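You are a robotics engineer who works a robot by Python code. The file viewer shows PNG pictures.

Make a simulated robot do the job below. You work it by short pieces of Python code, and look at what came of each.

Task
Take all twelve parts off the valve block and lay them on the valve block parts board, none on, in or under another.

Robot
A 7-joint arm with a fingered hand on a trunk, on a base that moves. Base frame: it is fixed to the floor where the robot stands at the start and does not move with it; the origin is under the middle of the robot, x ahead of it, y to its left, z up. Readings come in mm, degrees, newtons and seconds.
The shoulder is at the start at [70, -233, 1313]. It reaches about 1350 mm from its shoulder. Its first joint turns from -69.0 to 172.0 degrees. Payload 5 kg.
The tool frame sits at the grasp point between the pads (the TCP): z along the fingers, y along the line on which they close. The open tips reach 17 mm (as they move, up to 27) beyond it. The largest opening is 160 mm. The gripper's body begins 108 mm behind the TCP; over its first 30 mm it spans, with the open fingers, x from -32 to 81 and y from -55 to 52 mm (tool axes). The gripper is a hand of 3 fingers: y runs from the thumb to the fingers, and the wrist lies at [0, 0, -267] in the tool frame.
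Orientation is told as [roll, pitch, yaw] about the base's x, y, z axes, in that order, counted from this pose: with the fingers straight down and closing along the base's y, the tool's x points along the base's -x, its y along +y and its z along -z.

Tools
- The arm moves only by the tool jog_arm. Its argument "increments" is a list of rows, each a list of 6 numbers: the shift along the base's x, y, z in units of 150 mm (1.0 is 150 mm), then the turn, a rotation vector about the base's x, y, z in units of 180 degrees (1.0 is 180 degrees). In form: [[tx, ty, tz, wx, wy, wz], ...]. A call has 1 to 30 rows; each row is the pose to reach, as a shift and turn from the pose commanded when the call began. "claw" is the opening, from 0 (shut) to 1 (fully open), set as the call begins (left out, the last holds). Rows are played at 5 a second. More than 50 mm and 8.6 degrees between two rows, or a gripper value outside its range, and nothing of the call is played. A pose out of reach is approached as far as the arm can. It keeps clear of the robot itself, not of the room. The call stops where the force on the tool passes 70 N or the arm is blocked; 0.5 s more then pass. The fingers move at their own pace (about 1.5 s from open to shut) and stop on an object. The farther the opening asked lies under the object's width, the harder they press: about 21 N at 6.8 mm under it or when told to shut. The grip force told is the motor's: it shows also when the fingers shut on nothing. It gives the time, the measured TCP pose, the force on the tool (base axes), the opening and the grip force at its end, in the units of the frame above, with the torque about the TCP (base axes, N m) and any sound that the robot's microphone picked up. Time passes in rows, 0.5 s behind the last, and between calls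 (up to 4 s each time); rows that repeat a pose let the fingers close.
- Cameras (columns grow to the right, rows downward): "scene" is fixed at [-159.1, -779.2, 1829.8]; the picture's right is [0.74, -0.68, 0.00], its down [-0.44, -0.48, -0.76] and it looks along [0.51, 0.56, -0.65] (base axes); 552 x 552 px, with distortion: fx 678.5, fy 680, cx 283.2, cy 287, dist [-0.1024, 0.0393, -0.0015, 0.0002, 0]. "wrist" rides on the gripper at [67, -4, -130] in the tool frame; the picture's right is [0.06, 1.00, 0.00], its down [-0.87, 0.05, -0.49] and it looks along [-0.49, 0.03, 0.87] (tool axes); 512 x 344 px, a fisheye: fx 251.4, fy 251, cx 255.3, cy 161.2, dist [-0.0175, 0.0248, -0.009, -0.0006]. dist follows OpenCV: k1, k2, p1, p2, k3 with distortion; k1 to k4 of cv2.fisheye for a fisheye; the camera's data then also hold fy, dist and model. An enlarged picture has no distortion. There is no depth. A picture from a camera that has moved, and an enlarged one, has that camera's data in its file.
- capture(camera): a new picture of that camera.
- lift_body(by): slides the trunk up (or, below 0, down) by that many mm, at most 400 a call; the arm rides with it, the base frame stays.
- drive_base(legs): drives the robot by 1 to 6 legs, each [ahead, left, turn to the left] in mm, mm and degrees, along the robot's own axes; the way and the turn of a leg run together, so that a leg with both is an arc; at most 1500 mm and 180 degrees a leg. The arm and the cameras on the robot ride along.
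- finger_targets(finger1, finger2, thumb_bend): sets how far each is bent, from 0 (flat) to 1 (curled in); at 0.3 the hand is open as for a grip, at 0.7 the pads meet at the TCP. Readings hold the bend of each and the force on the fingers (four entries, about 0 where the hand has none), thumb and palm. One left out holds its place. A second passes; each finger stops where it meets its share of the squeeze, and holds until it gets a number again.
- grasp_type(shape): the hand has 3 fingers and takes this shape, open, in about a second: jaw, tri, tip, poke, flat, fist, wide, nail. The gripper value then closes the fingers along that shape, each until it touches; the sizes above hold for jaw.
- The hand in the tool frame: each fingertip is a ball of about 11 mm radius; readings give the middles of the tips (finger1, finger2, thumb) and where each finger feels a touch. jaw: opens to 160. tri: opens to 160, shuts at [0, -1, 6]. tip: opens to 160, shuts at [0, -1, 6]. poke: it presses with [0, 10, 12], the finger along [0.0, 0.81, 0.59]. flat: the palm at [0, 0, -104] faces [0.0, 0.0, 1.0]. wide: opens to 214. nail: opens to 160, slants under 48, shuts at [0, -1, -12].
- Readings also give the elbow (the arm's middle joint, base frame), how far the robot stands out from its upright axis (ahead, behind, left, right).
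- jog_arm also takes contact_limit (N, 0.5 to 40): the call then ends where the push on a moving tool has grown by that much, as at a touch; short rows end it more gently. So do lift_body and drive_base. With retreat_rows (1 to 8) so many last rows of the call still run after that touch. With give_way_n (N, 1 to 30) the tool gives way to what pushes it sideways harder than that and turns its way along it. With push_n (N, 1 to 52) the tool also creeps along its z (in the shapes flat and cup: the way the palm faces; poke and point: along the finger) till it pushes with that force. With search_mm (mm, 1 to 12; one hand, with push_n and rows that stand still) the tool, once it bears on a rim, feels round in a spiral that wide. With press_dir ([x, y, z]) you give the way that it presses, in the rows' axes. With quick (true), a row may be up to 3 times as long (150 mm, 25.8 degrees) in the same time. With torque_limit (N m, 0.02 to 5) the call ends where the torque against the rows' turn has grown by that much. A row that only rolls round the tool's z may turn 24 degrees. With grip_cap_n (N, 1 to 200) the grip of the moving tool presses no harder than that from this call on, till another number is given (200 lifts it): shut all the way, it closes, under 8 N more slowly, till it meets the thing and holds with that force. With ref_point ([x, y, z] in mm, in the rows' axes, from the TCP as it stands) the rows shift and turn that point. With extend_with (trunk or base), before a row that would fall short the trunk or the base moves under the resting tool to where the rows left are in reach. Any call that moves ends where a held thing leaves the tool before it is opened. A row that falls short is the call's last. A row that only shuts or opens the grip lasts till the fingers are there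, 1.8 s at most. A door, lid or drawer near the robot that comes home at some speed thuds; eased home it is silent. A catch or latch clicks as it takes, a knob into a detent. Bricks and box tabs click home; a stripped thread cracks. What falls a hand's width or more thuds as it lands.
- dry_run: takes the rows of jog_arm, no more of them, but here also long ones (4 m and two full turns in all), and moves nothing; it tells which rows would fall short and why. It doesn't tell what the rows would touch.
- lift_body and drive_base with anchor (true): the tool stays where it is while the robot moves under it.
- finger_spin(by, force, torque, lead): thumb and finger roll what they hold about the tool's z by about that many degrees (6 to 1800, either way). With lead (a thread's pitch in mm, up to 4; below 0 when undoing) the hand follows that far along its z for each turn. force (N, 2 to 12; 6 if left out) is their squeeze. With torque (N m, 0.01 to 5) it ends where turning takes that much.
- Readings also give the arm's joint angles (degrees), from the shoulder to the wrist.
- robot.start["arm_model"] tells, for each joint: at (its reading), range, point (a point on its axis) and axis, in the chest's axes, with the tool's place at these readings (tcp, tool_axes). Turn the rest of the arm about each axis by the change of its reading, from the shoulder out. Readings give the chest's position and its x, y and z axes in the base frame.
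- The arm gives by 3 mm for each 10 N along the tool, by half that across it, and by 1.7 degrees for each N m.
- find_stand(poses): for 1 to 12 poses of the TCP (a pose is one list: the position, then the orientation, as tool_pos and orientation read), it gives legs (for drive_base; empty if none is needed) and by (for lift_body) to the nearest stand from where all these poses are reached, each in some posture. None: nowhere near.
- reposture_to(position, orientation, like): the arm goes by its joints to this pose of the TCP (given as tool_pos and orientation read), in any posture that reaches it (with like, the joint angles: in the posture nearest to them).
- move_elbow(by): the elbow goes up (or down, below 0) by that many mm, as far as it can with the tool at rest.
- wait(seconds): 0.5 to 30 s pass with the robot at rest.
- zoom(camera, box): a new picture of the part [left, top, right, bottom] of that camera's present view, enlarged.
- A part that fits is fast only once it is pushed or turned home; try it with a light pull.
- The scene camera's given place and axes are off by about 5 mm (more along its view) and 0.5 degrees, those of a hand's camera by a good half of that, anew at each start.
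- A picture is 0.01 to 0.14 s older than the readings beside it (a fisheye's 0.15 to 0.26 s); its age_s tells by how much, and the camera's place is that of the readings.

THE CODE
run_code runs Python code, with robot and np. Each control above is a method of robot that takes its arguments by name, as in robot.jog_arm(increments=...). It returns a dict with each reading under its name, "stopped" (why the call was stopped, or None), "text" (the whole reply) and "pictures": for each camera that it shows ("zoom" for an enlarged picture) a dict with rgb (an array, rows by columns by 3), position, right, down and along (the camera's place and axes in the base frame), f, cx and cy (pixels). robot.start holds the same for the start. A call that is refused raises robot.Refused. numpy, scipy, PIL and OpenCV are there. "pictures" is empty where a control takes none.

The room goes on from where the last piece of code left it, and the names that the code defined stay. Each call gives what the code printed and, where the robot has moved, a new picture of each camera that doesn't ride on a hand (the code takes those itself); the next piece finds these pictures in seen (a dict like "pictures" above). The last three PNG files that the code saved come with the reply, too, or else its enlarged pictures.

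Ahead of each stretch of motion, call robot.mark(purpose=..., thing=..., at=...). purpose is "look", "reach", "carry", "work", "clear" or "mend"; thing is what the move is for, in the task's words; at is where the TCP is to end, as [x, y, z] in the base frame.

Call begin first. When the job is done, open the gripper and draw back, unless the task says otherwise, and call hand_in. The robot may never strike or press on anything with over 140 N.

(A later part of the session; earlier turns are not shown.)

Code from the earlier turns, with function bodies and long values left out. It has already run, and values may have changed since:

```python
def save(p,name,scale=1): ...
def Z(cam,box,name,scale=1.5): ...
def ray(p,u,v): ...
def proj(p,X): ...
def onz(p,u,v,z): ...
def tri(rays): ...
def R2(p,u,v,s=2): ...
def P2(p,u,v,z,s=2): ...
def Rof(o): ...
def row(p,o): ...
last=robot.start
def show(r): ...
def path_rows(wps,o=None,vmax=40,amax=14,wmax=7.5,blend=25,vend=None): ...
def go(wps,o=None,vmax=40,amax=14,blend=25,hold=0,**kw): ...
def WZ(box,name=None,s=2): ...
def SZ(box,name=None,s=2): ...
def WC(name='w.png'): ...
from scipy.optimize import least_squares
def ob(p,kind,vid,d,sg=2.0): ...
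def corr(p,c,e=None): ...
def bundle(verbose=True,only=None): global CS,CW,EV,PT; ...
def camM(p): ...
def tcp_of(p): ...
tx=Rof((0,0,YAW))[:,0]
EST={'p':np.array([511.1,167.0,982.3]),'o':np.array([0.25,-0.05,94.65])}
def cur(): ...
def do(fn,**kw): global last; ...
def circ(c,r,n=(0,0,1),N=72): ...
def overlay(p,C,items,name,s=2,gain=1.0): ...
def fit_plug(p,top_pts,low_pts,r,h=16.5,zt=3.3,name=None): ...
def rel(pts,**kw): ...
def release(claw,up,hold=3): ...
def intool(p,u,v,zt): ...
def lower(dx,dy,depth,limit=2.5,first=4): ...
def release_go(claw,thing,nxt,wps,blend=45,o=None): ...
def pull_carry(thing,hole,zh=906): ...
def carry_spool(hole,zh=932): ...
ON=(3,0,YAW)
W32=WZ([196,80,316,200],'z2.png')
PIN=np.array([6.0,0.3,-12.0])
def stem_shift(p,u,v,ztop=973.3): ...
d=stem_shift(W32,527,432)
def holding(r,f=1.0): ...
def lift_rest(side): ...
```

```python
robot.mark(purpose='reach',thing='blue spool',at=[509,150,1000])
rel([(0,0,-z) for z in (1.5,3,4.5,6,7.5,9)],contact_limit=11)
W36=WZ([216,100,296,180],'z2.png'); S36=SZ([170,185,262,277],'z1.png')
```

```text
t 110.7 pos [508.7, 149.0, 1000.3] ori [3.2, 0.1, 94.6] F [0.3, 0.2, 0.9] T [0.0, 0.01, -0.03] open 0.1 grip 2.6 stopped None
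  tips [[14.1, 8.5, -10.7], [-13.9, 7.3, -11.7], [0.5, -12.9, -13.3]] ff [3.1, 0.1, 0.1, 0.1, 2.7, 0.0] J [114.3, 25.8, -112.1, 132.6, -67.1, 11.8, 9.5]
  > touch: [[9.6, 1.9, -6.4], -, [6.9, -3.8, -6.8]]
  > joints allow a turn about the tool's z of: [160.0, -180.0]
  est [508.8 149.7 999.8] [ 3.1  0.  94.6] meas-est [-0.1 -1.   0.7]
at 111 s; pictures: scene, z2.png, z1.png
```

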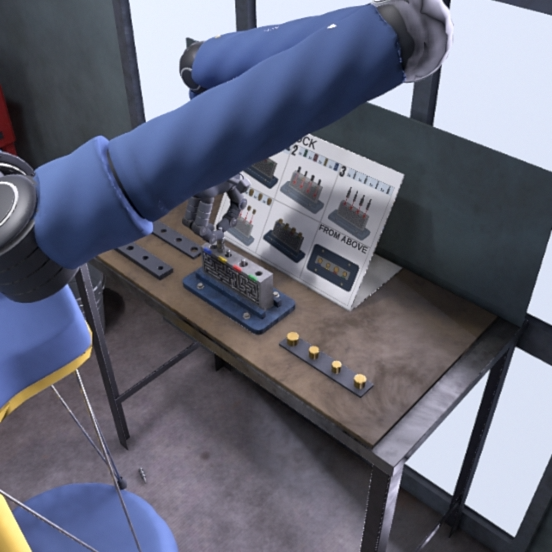

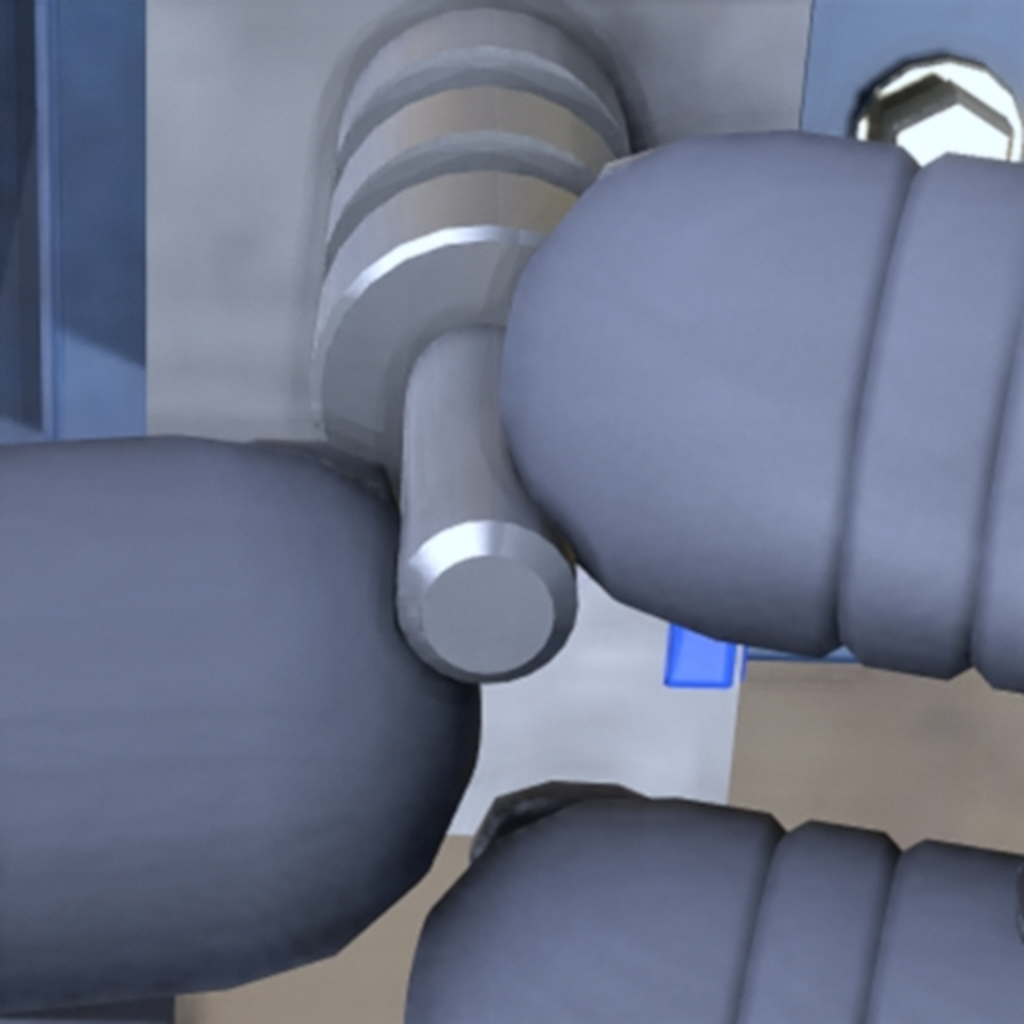

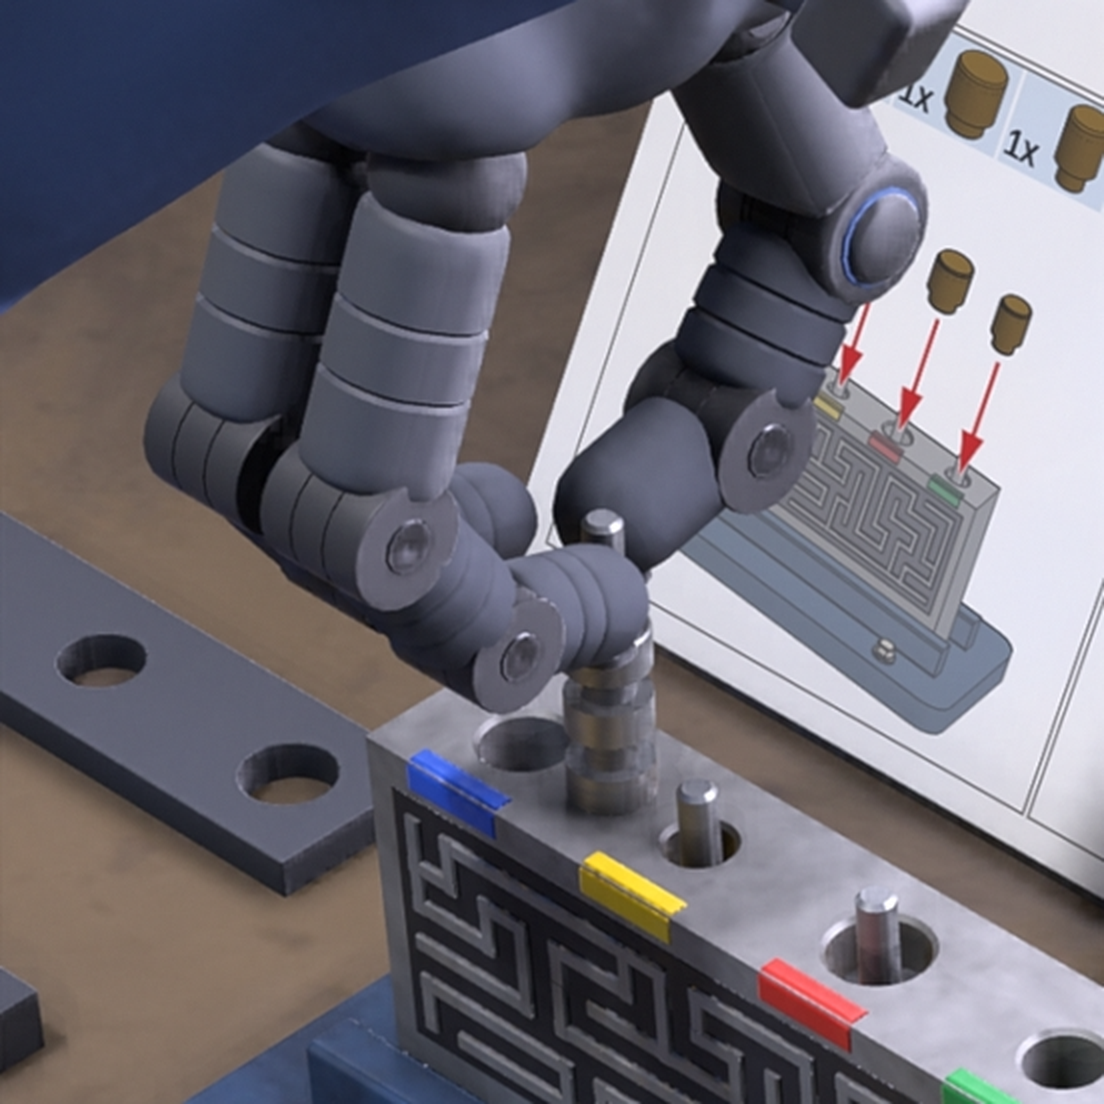

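```python
robot.mark(purpose='carry',thing='blue spool',at=[429,393,902])
rel([(0,0,0),(0,0,3),(0,0,7),(0,0,10)],claw=0.0,grip_cap_n=7)
W37=WZ([216,100,296,180],'z2.png')
```

```text
t 112.0 pos [509.0, 149.0, 1010.1] ori [3.2, 0.0, 94.5] F [-0.2, 0.4, -1.0] T [0.01, -0.01, -0.02] open 0.1 grip 2.5 stopped None
  tips [[14.1, 8.5, -10.7], [-13.9, 7.3, -11.7], [-0.4, -11.6, -14.0]] ff [1.8, 0.1, 0.0, 0.0, 1.8, 0.0] J [115.1, 26.0, -111.4, 132.8, -67.4, 12.8, 9.8]
  > touch: [[9.0, 2.7, -5.7], -, [6.7, -5.3, -4.1]]
  > joints allow a turn about the tool's z of: [160.0, -180.0]
  est [ 508.8  149.5 1009.9] [ 3.2  0.  94.6] meas-est [ 0.2 -0.7  0.3]
at 112 s; pictures: scene, z2.png
```

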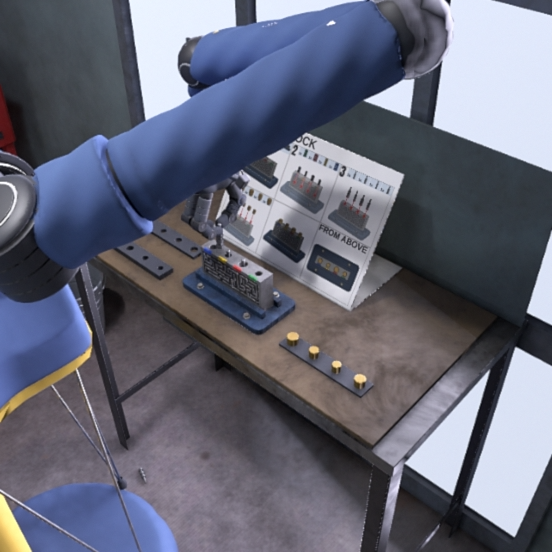

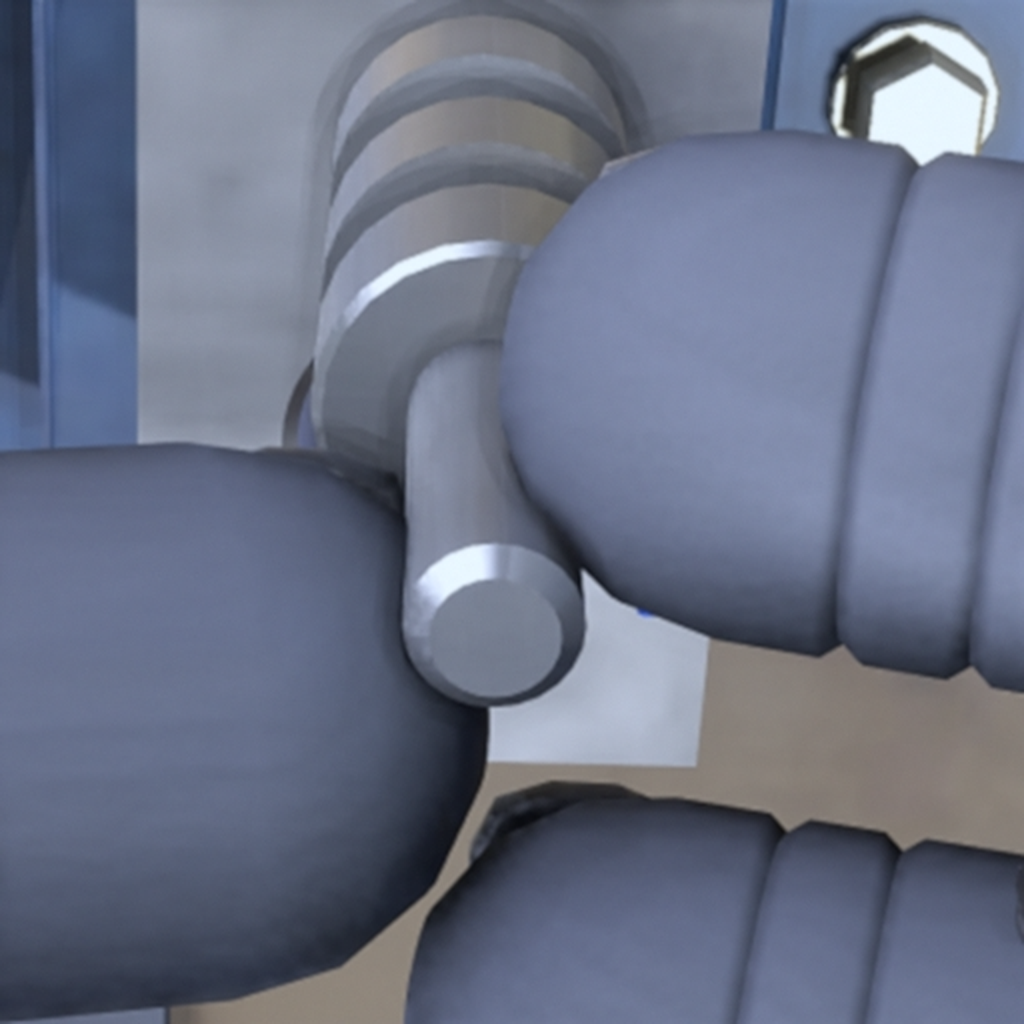

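```python
robot.mark(purpose='mend',thing='blue spool',at=[509,149,975])
rel([(0,0,-z) for z in (3,6,8,9.5,10.7)],contact_limit=1.5)
do(robot.jog_arm,increments=[[0]*6],claw=0.125)
W38=WZ([206,90,306,190],'z2.png'); S38=SZ([170,185,262,277],'z1.png')
```

```text
t 113.7 pos [509.5, 150.0, 1000.7] ori [3.2, 0.0, 94.5] F [0.1, 0.8, -0.9] T [-0.04, 0.02, -0.02] open 0.1 grip 3.2 stopped stopped in row 5: the force on the tool changed by as much as was asked; the commanded pose now lies on the row's line, as far along as the tool got
  tips [[14.1, 8.5, -10.7], [-13.9, 7.3, -11.7], [-0.6, -11.5, -12.2]] ff [2.0, 0.0, 0.1, 0.0, 2.1, 0.0] J [114.1, 25.7, -111.8, 132.6, -67.3, 11.7, 9.6]
  > touch: [[9.2, 1.9, -3.8], -, [6.7, -5.3, -4.5]]
  > joints allow a turn about the tool's z of: [160.0, -180.0]
  > stopped in row 5: the force on the tool changed by as much as was asked; the commanded pose now lies on the row's line, as far along as the tool got
  est [ 509.5  150.  1000.7] [ 3.2  0.  94.5] meas-est [0.7 0.5 1.5]
t 115.1 pos [509.1, 150.2, 1000.5] ori [3.2, 0.0, 94.5] F [-0.9, -0.5, -0.2] T [0.03, -0.02, 0.02] open 19.6 grip 0.0 stopped None
  tips [[15.2, 21.0, -11.8], [-14.8, 19.7, -11.8], [0.0, -22.5, -13.7]] ff [0.0, 0.1, 0.0, 0.1, 0.1, 0.1] J [114.1, 25.7, -111.8, 132.6, -67.3, 11.7, 9.7]
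  > mean force: [-0.01, -0.06, -0.04]
  > joints allow a turn about the tool's z of: [160.0, -180.0]
  est [ 509.4  150.1 1000.6] [ 3.2  0.  94.5] meas-est [-0.4  0.2 -0.2]
at 115 s; pictures: scene, z2.png, z1.png
```

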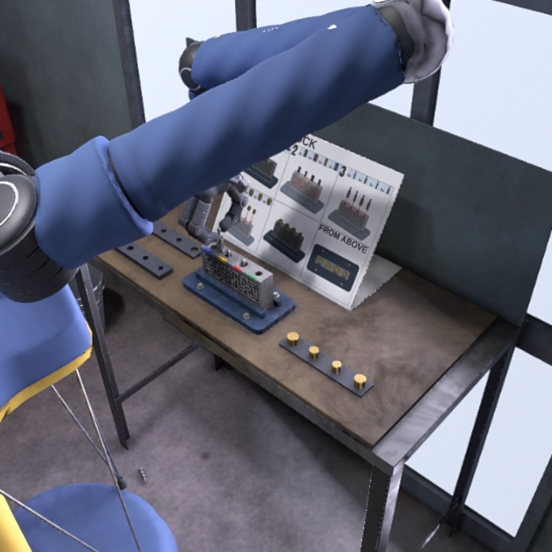

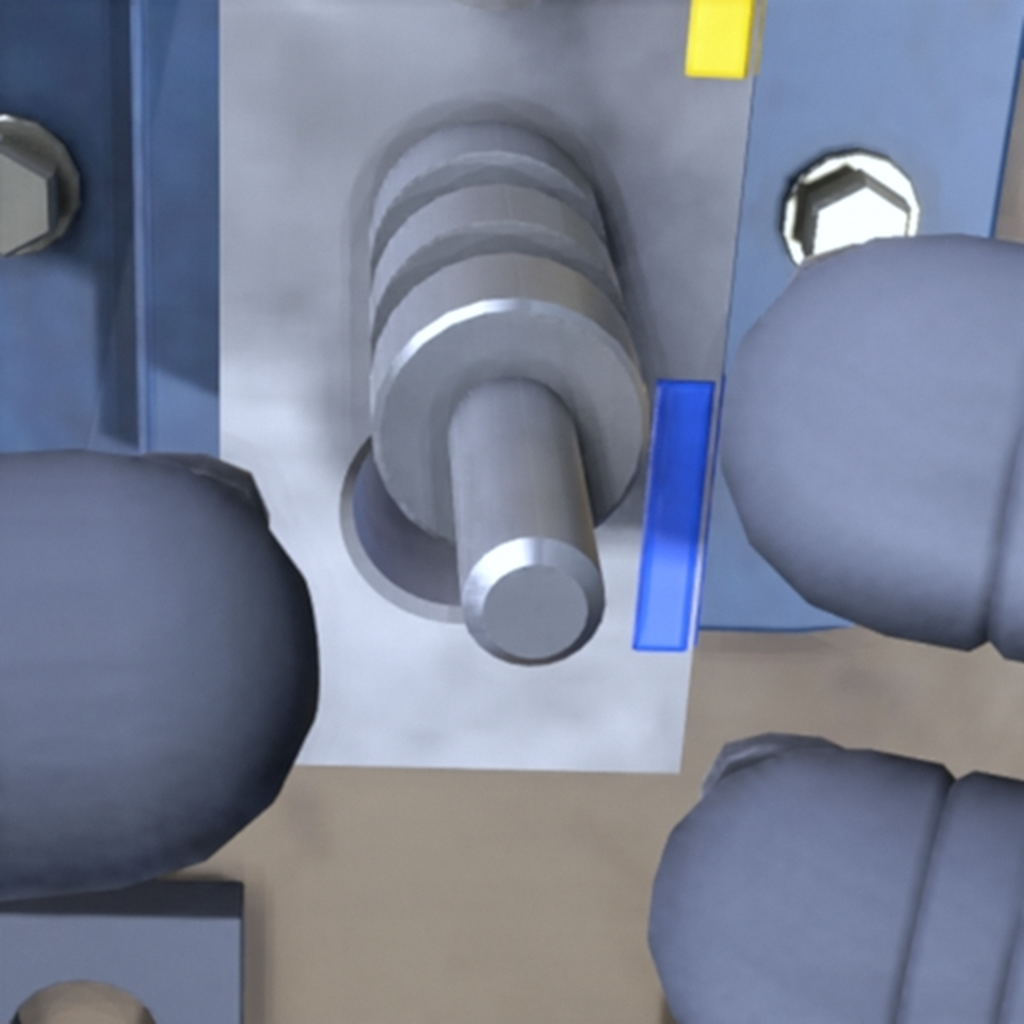

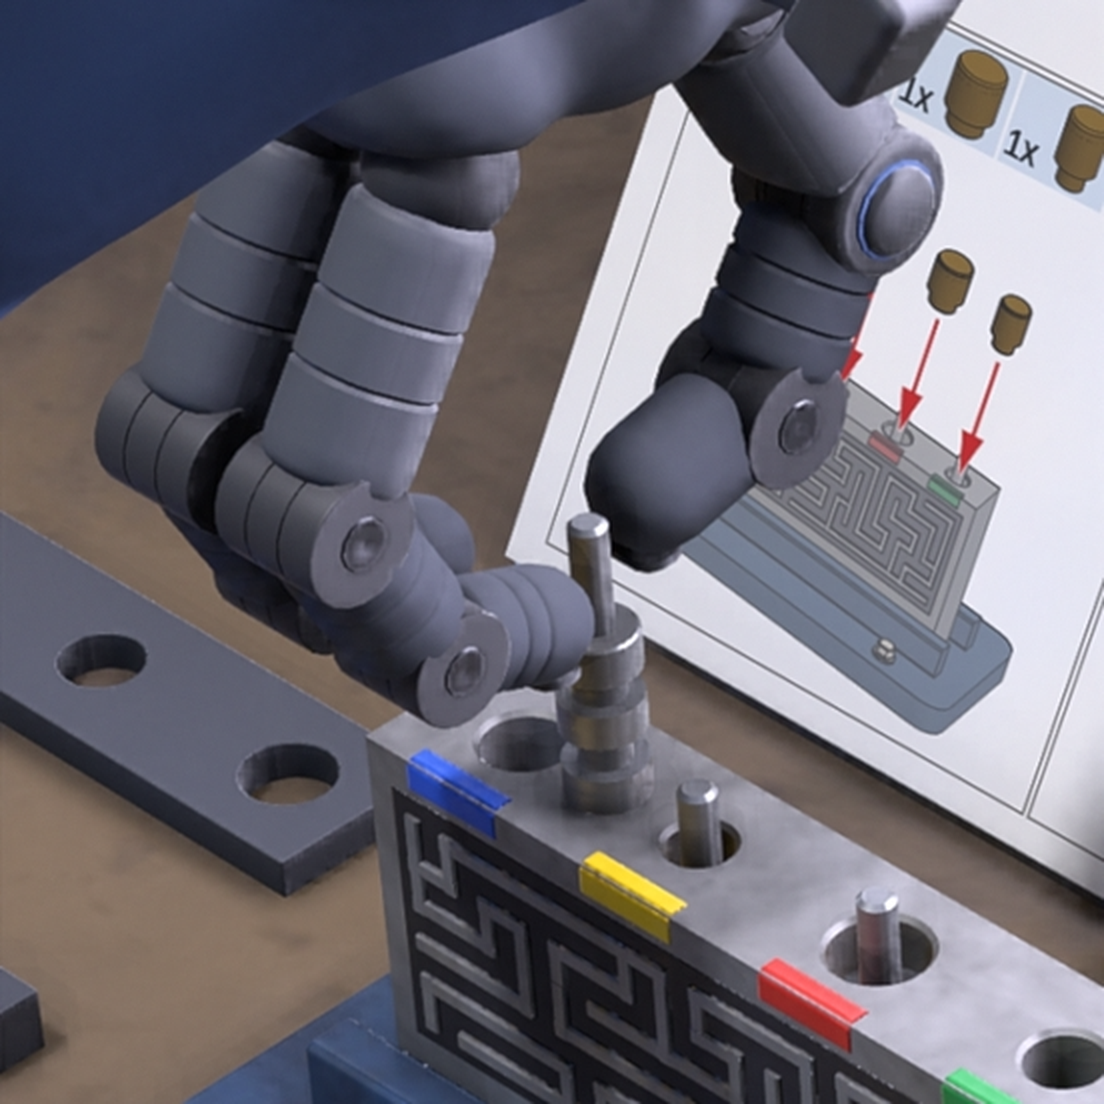

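```python
W38=WZ([206,90,306,190]); S38=SZ([195,215,245,265])
X,_=tri([R2(corr(S38,CS),1,1),R2(corr(W38,CW),534,601)]) if False else (None,None)
tp,to=tcp_of(W38); print(tp,to)
q=corr(W38,CW); top=P2(q,534,601,tp[2]+19.5); land=P2(q,509,424,tp[2]-3); print(top,land)
ax=np.array([land[0],land[1]])
overlay(S38,CS,[(circ([509.3,141.5,z],8),c) for z,c in ((962.5,'red'),(972.5,'yellow'),(982.5,'red'),(992.5,'yellow'))]+[(circ([509.3,141.5,1021.5],3.5),'red')],'z1.png')
overlay(W38,CW,[(circ([land[0],land[1],tp[2]-z],8),c) for z,c in ((3,'red'),(39,'yellow'))]+[(circ([land[0],land[1],tp[2]+19.5],3.5),'red')],'z2.png')
```

```text
[ 509.3  151.  1000.4] [ 3.2  0.  94.6]
[ 509.5  144.8 1019.9] [509.6 144.6 997.4]
at 115 s; pictures: z1.png, z2.png
```

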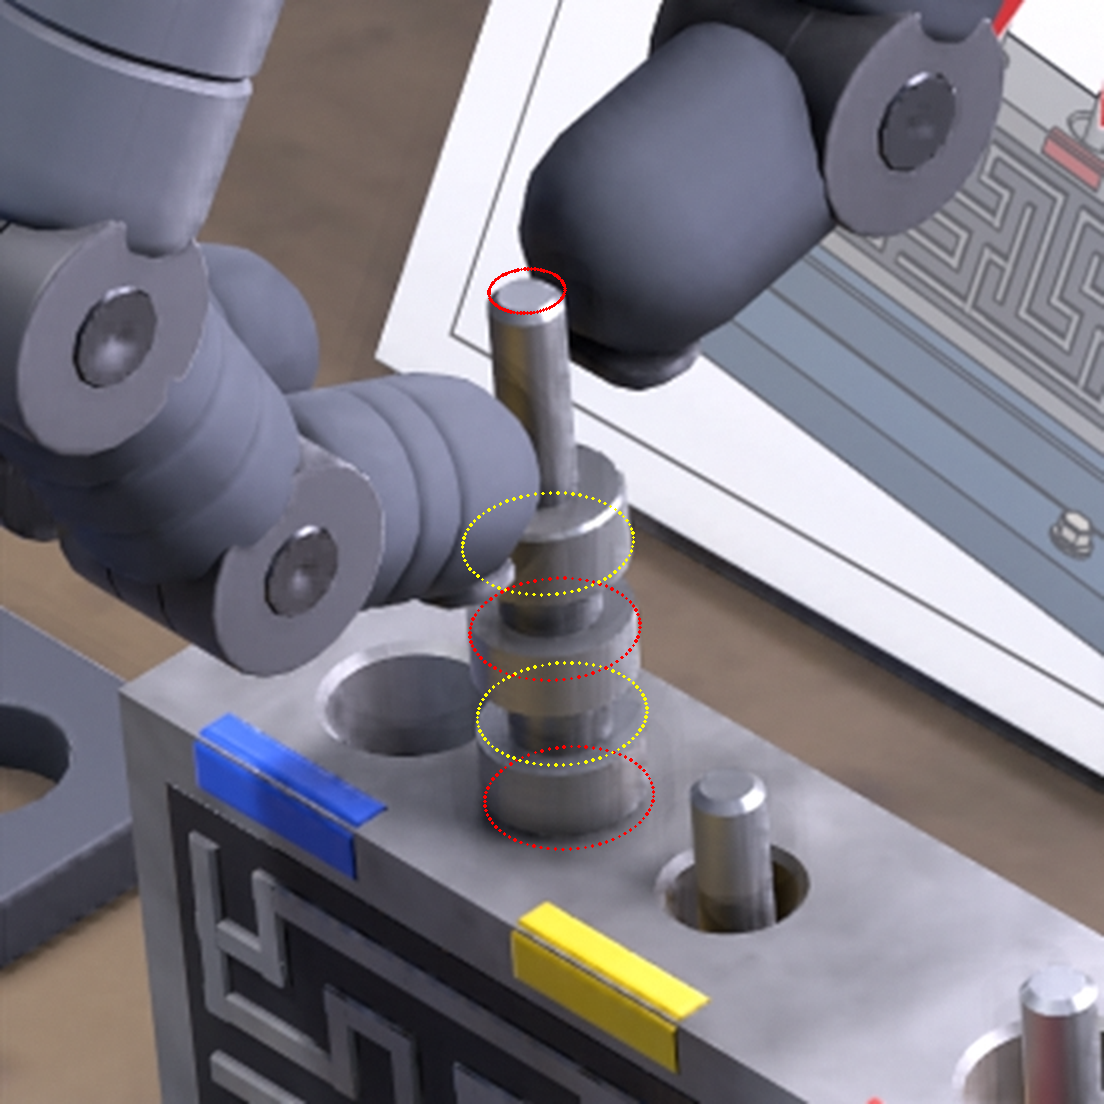

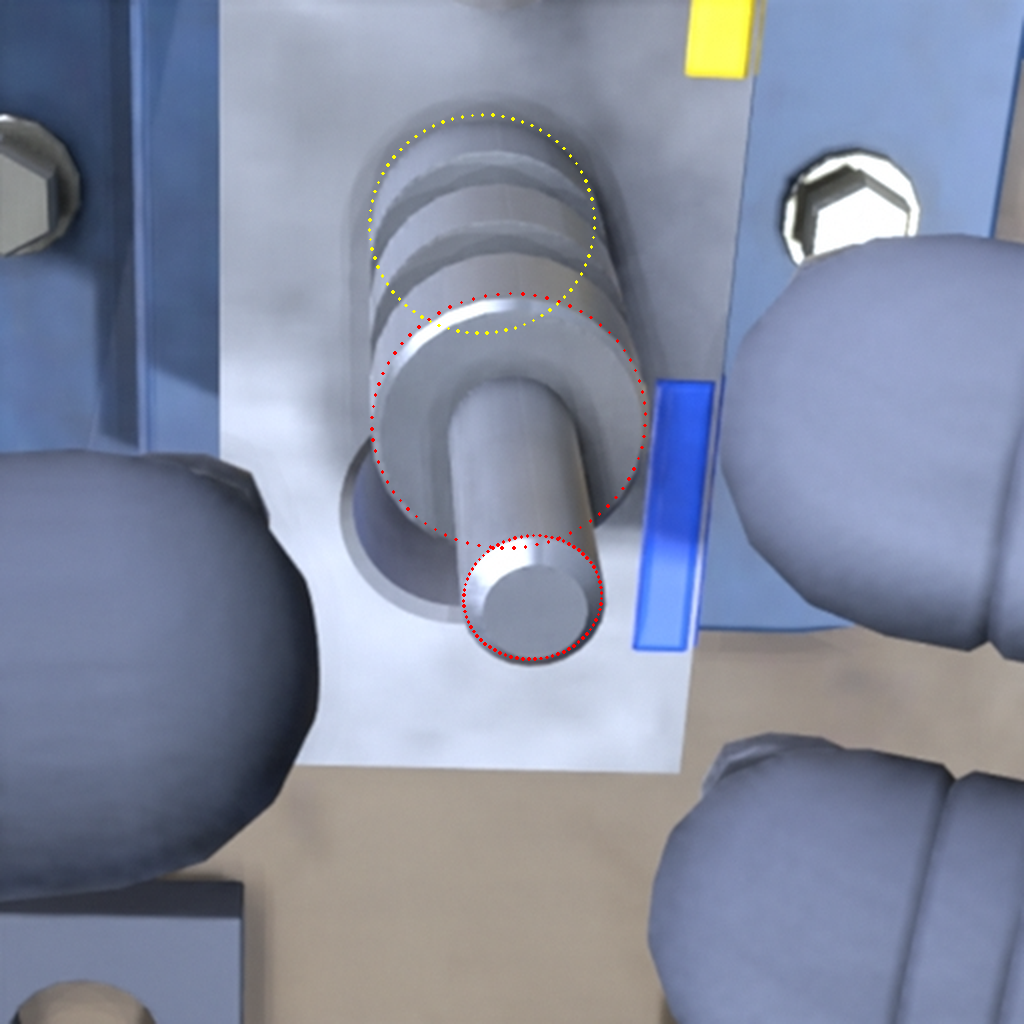

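```python
d=np.array([509.6,144.7,0])-(tp+Rof(to)@np.array([6.1,0.6,-12.3])); print(d)
dz=973.7-1000.5
robot.mark(purpose='reach',thing='blue spool',at=[509,150,973.7])
rel([(d[0],d[1],dz*f) for f in (.1,.28,.5,.72,.9,1)])
W39=WZ([206,90,306,190],'z2.png'); S39=SZ([185,205,255,275],'z1.png')
```

```text
[   -0.2    -0.2 -1012.8]
t 116.7 pos [506.6, 149.5, 972.1] ori [3.2, 0.0, 94.5] F [0.2, 0.1, -0.4] T [0.01, 0.0, 0.03] open 19.7 grip 0.1 stopped None
  tips [[15.2, 21.0, -11.8], [-14.8, 19.7, -11.8], [0.0, -22.5, -13.7]] ff [0.0, 0.1, 0.0, 0.1, 0.0, 0.1] J [111.7, 25.3, -113.0, 132.3, -67.0, 8.7, 9.4]
  > joints allow a turn about the tool's z of: [160.0, -180.0]
  est [508.4 149.7 973.3] [ 3.2  0.  94.5] meas-est [-2.5 -0.3 -1.7]
at 117 s; pictures: scene, z2.png, z1.png
```

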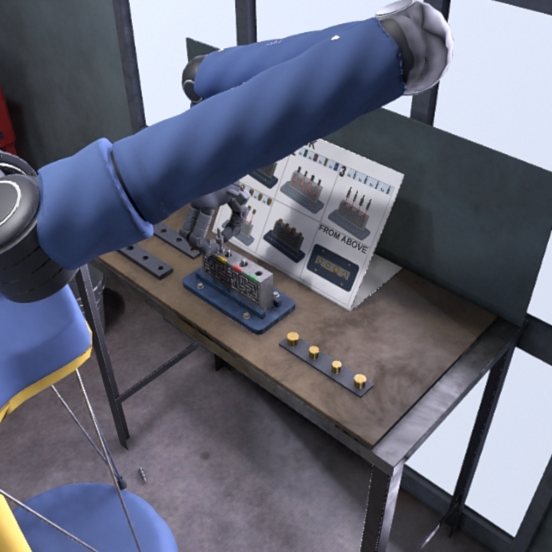

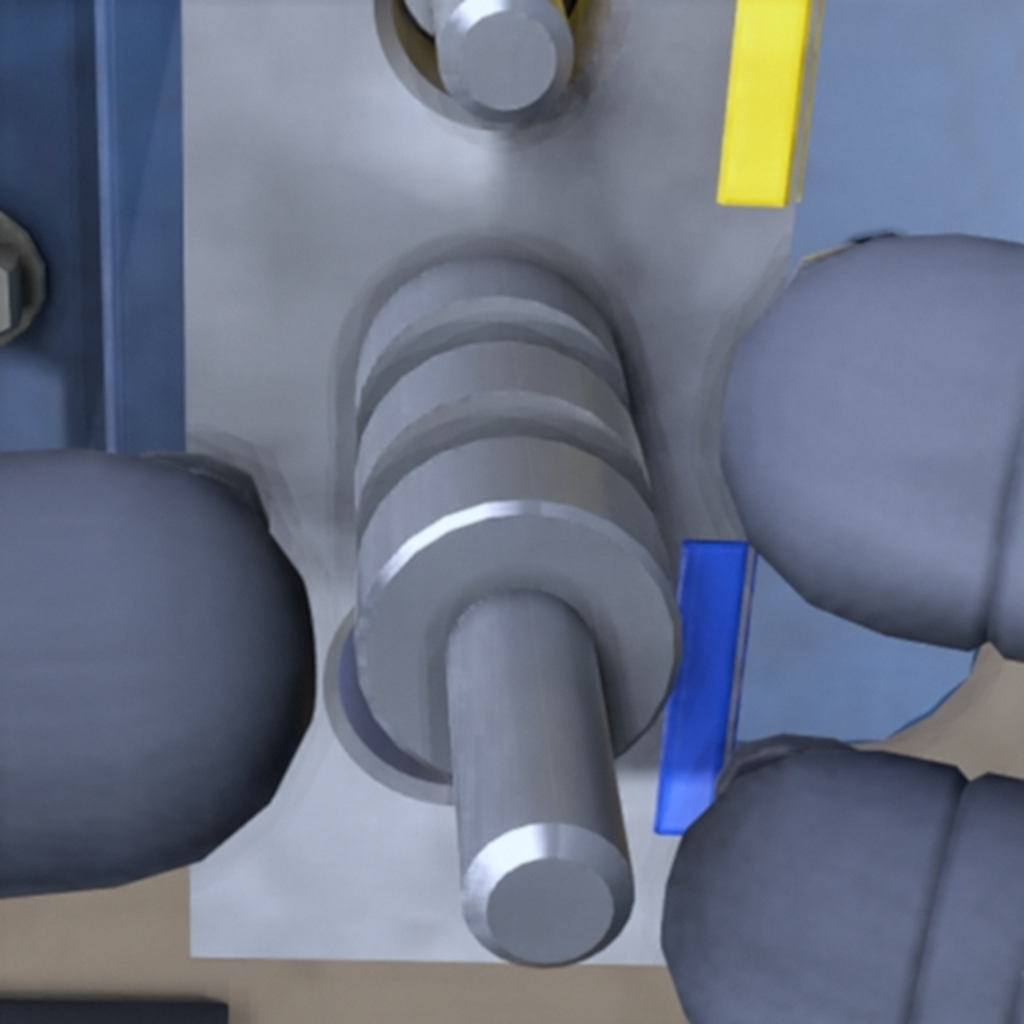

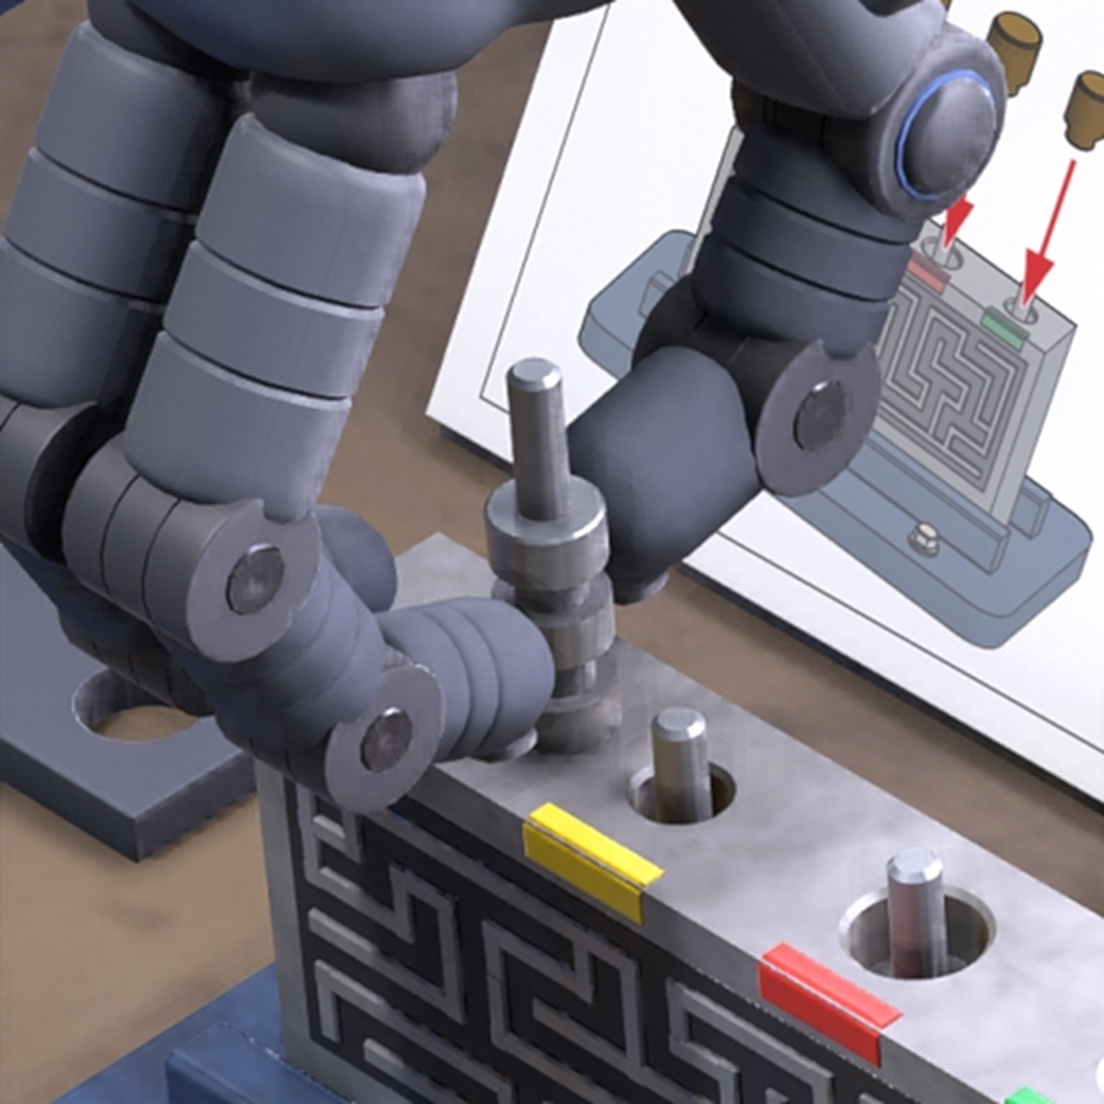

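```python
do(robot.jog_arm,increments=[[0]*6]*3,claw=0.0,grip_cap_n=7.5)
W40=WZ([206,90,306,190],'z2.png'); S40=SZ([185,205,255,275],'z1.png')
```

```text
t 118.2 pos [506.5, 149.5, 972.2] ori [3.2, 0.0, 94.5] F [1.1, -0.5, 0.4] T [0.0, -0.04, 0.0] open 6.0 grip 7.1 stopped None
  tips [[15.2, 14.0, -12.0], [-14.9, 7.1, -13.5], [0.3, -16.9, -13.4]] ff [5.0, 0.1, 0.0, 0.1, 5.1, 0.0] J [111.7, 25.3, -112.9, 132.3, -67.0, 8.7, 9.4]
  > mean force: [-0.05, -0.16, 0.06]
  > touch: [[11.5, 6.7, -9.4], -, [4.9, -8.0, -8.6]]
  > joints allow a turn about the tool's z of: [160.0, -180.0]
  est [507.8 149.7 973. ] [ 3.2  0.  94.5] meas-est [-1.9 -0.2 -1.1]
at 118 s; pictures: scene, z2.png, z1.png
```

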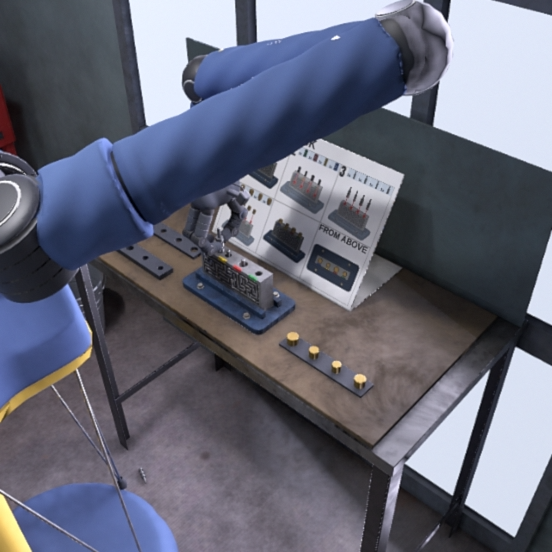

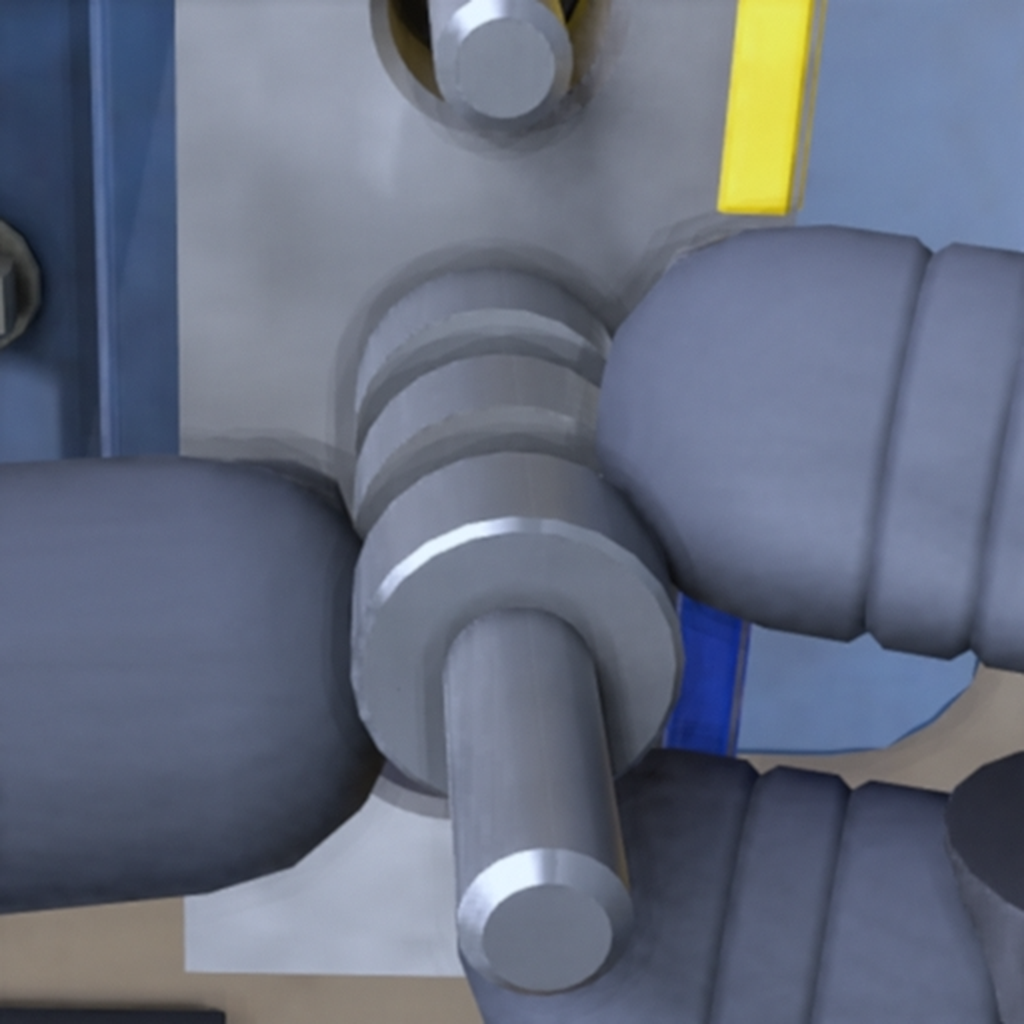

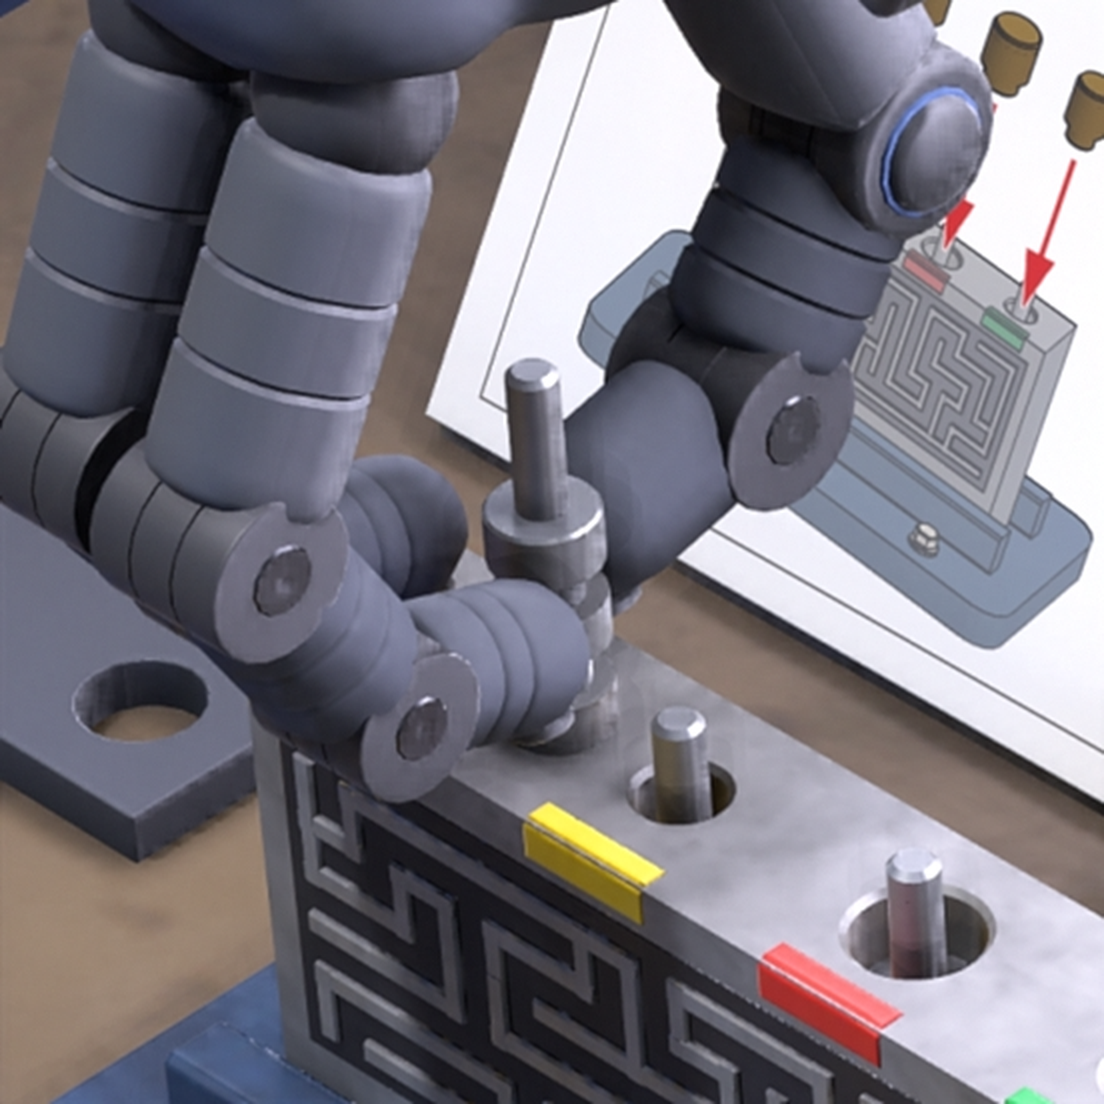

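```python
def carry2(thing,hole,zh=897):
    T=PT[hole]-Rof(ON)@np.array([7.2,0.0,11.5])+[-0.3,0,0]; T[2]=zh
    robot.mark(purpose='carry',thing=thing,at=[float(T[0]),float(T[1]),879.])
    r=rel([(0,0,3),(0,0,9),(0,0,16),(0,0,21)])
    if not holding(r,3.0): print('weak'); return
    p=cur()[0]
    return go([(p[0]-30,max(225,p[1]+40),p[2]+2),T+[5,-5,50],T],o=ON,vmax=32,amax=8,blend=50)
carry2('blue spool','F2')
W41=WZ([206,90,306,190]); print(tcp_of(W41))
overlay(W41,CW,[(circ(PT['F2'],9),'red')],'z2.png',gain=1.3)
S41=SZ([98,205,168,275]); overlay(S41,CS,[(circ(PT['F2'],9),'red')],'z1.png',gain=1.5)
```

```text
t 119.4 pos [508.4, 149.2, 995.6] ori [3.2, 0.0, 94.5] F [-0.4, 0.0, -0.6] T [0.05, 0.03, -0.02] open 4.6 grip 7.3 stopped None
  tips [[14.8, 13.6, -11.3], [-14.7, 5.9, -14.1], [0.3, -16.9, -13.4]] ff [5.6, 0.0, 0.1, 0.0, 5.4, 0.1] J [113.3, 25.8, -111.6, 132.6, -67.7, 11.0, 9.6]
  > touch: [[11.3, 7.3, -9.7], -, [3.3, -8.1, -9.5]]
  > joints allow a turn about the tool's z of: [160.0, -180.0]
  est [508.  149.5 994.5] [ 3.2  0.  94.5] meas-est [ 0.6 -0.5  1.6]
t 122.4 pos [429.0, 393.3, 897.3] ori [2.9, 0.0, 95.0] F [1.2, -0.3, -0.9] T [0.0, -0.02, 0.02] open 4.6 grip 7.6 stopped None
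  tips [[14.8, 13.6, -11.3], [-14.7, 5.9, -14.1], [0.3, -16.9, -13.4]] ff [5.3, 0.1, 0.0, 0.1, 5.4, 0.0] J [103.3, -4.0, -109.4, 120.3, -64.7, 3.9, 27.1]
  > touch: [[10.9, 6.8, -10.4], -, [4.3, -8.2, -8.9]]
  > joints allow a turn about the tool's z of: [140.0, -200.0]
  est [429.1 394.2 897.1] [ 3.   0.  94.8] meas-est [-0.1 -1.2  0.3]
(array([430.1, 394.2, 898.4]), array([ 2.9, -0.1, 94.9]))
at 122 s; pictures: scene, z2.png, z1.png
```

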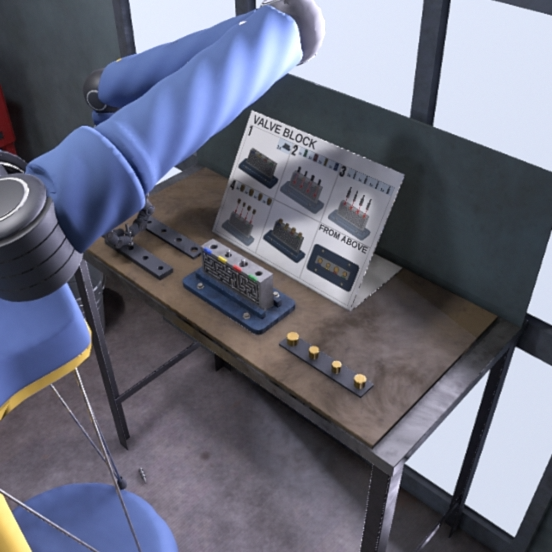

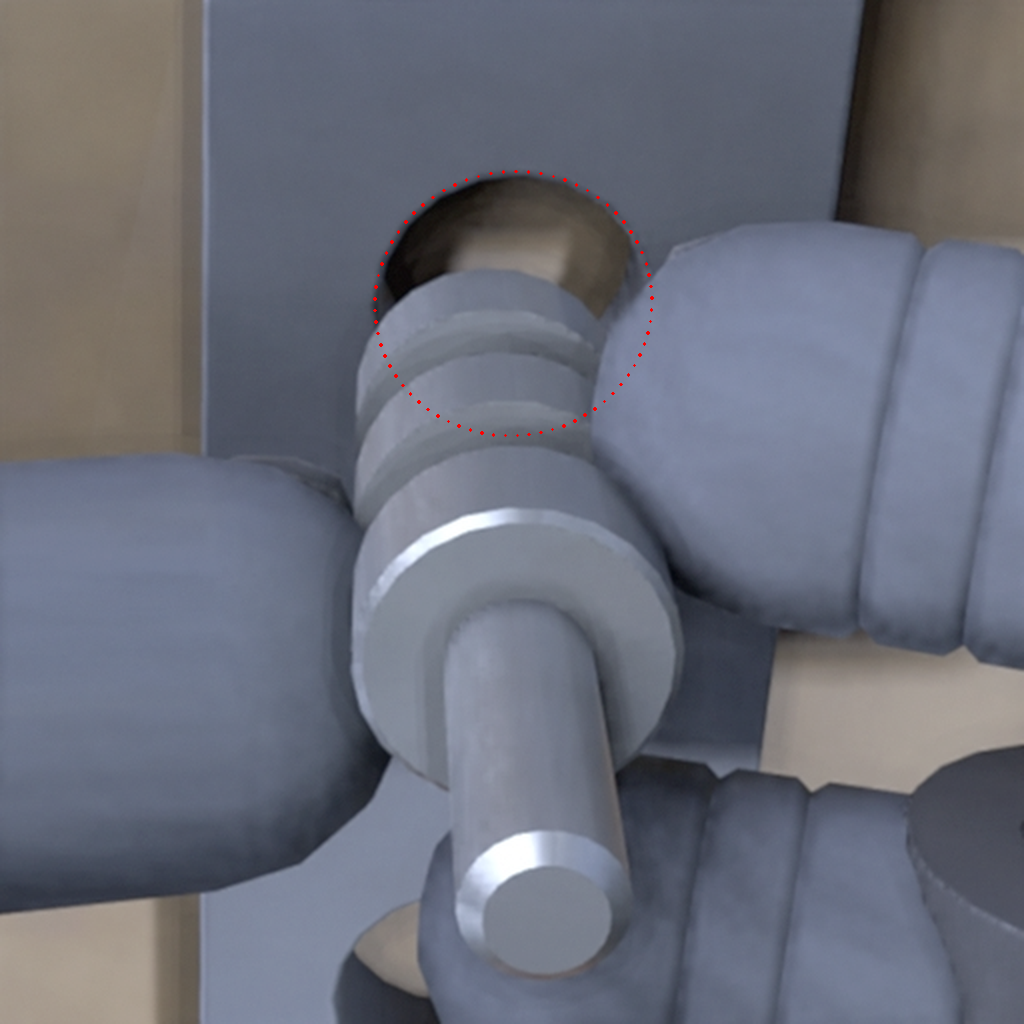

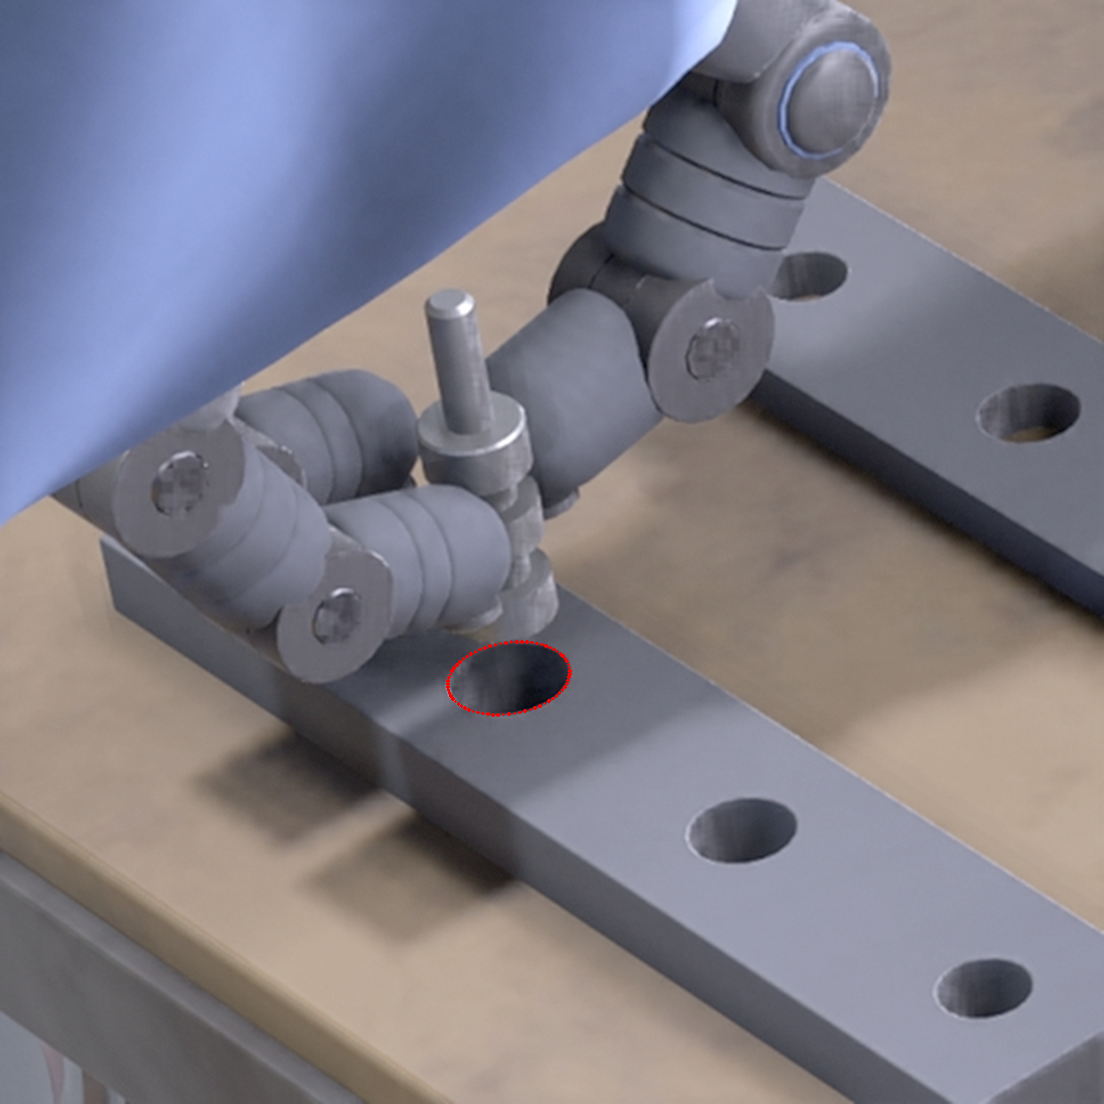

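```python
def foot_from_arc(p,pts,r,z):
    q=corr(p,CW); X=np.array([P2(q,u,v,z)[:2] for u,v in pts])
    c0=X.mean(0)+np.array([0,r*.6]); s=least_squares(lambda c:np.linalg.norm(X-c,axis=1)-r,c0); return np.r_[s.x,z],s.fun
tp,to=tcp_of(W41); zoff=0.5*(tp[2]-last['tool_pos'][2])
F,res=foot_from_arc(W41,[(490,268),(430,282),(381,322),(357,385),(560,287),(598,320)],8,tp[2]-11.5)
H,res2=foot_from_arc(W41,[(513,174),(440,196),(390,250),(377,305),(590,198),(638,248)],9,877+zoff)
d=H-F; print(F,res,H,res2,d)
if np.hypot(*d[:2])<4: lower(d[0],d[1],21,limit=2.5,first=3)
W42=WZ([206,90,306,190],'z2.png'); S42=SZ([98,205,168,275],'z1.png')
```

```text
[431.2 389.4 886.9] [-0.  -0.   0.   0.1 -0.   0.1] [429.4 387.4 877.5] [ 0.1  0.1 -0.  -0.1 -0.1 -0.1] [-1.8 -2.  -9.3]
t 124.6 pos [429.3, 392.7, 875.7] ori [2.9, -0.1, 95.0] F [0.5, -0.7, 0.4] T [-0.01, -0.03, 0.03] open 4.6 grip 7.3 stopped stopped in row 7: the force on the tool changed by as much as was asked; the commanded pose now lies on the row's line, as far along as the tool got
  tips [[14.8, 13.6, -11.3], [-14.7, 5.9, -14.1], [0.3, -16.9, -13.4]] ff [6.8, 0.0, 0.1, 0.1, 8.0, 0.1] J [101.9, -4.5, -111.4, 119.7, -63.6, 1.9, 26.6]
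  > touch: [[9.7, 6.6, -8.2], -, [3.4, -9.0, -8.3]]
  > joints allow a turn about the tool's z of: [150.0, -200.0]
  > stopped in row 7: the force on the tool changed by as much as was asked; the commanded pose now lies on the row's line, as far along as the tool got
  est [429.3 392.7 875.7] [ 2.9 -0.1 95. ] meas-est [2.  0.5 1.1]
at 125 s; pictures: scene, z2.png, z1.png
```

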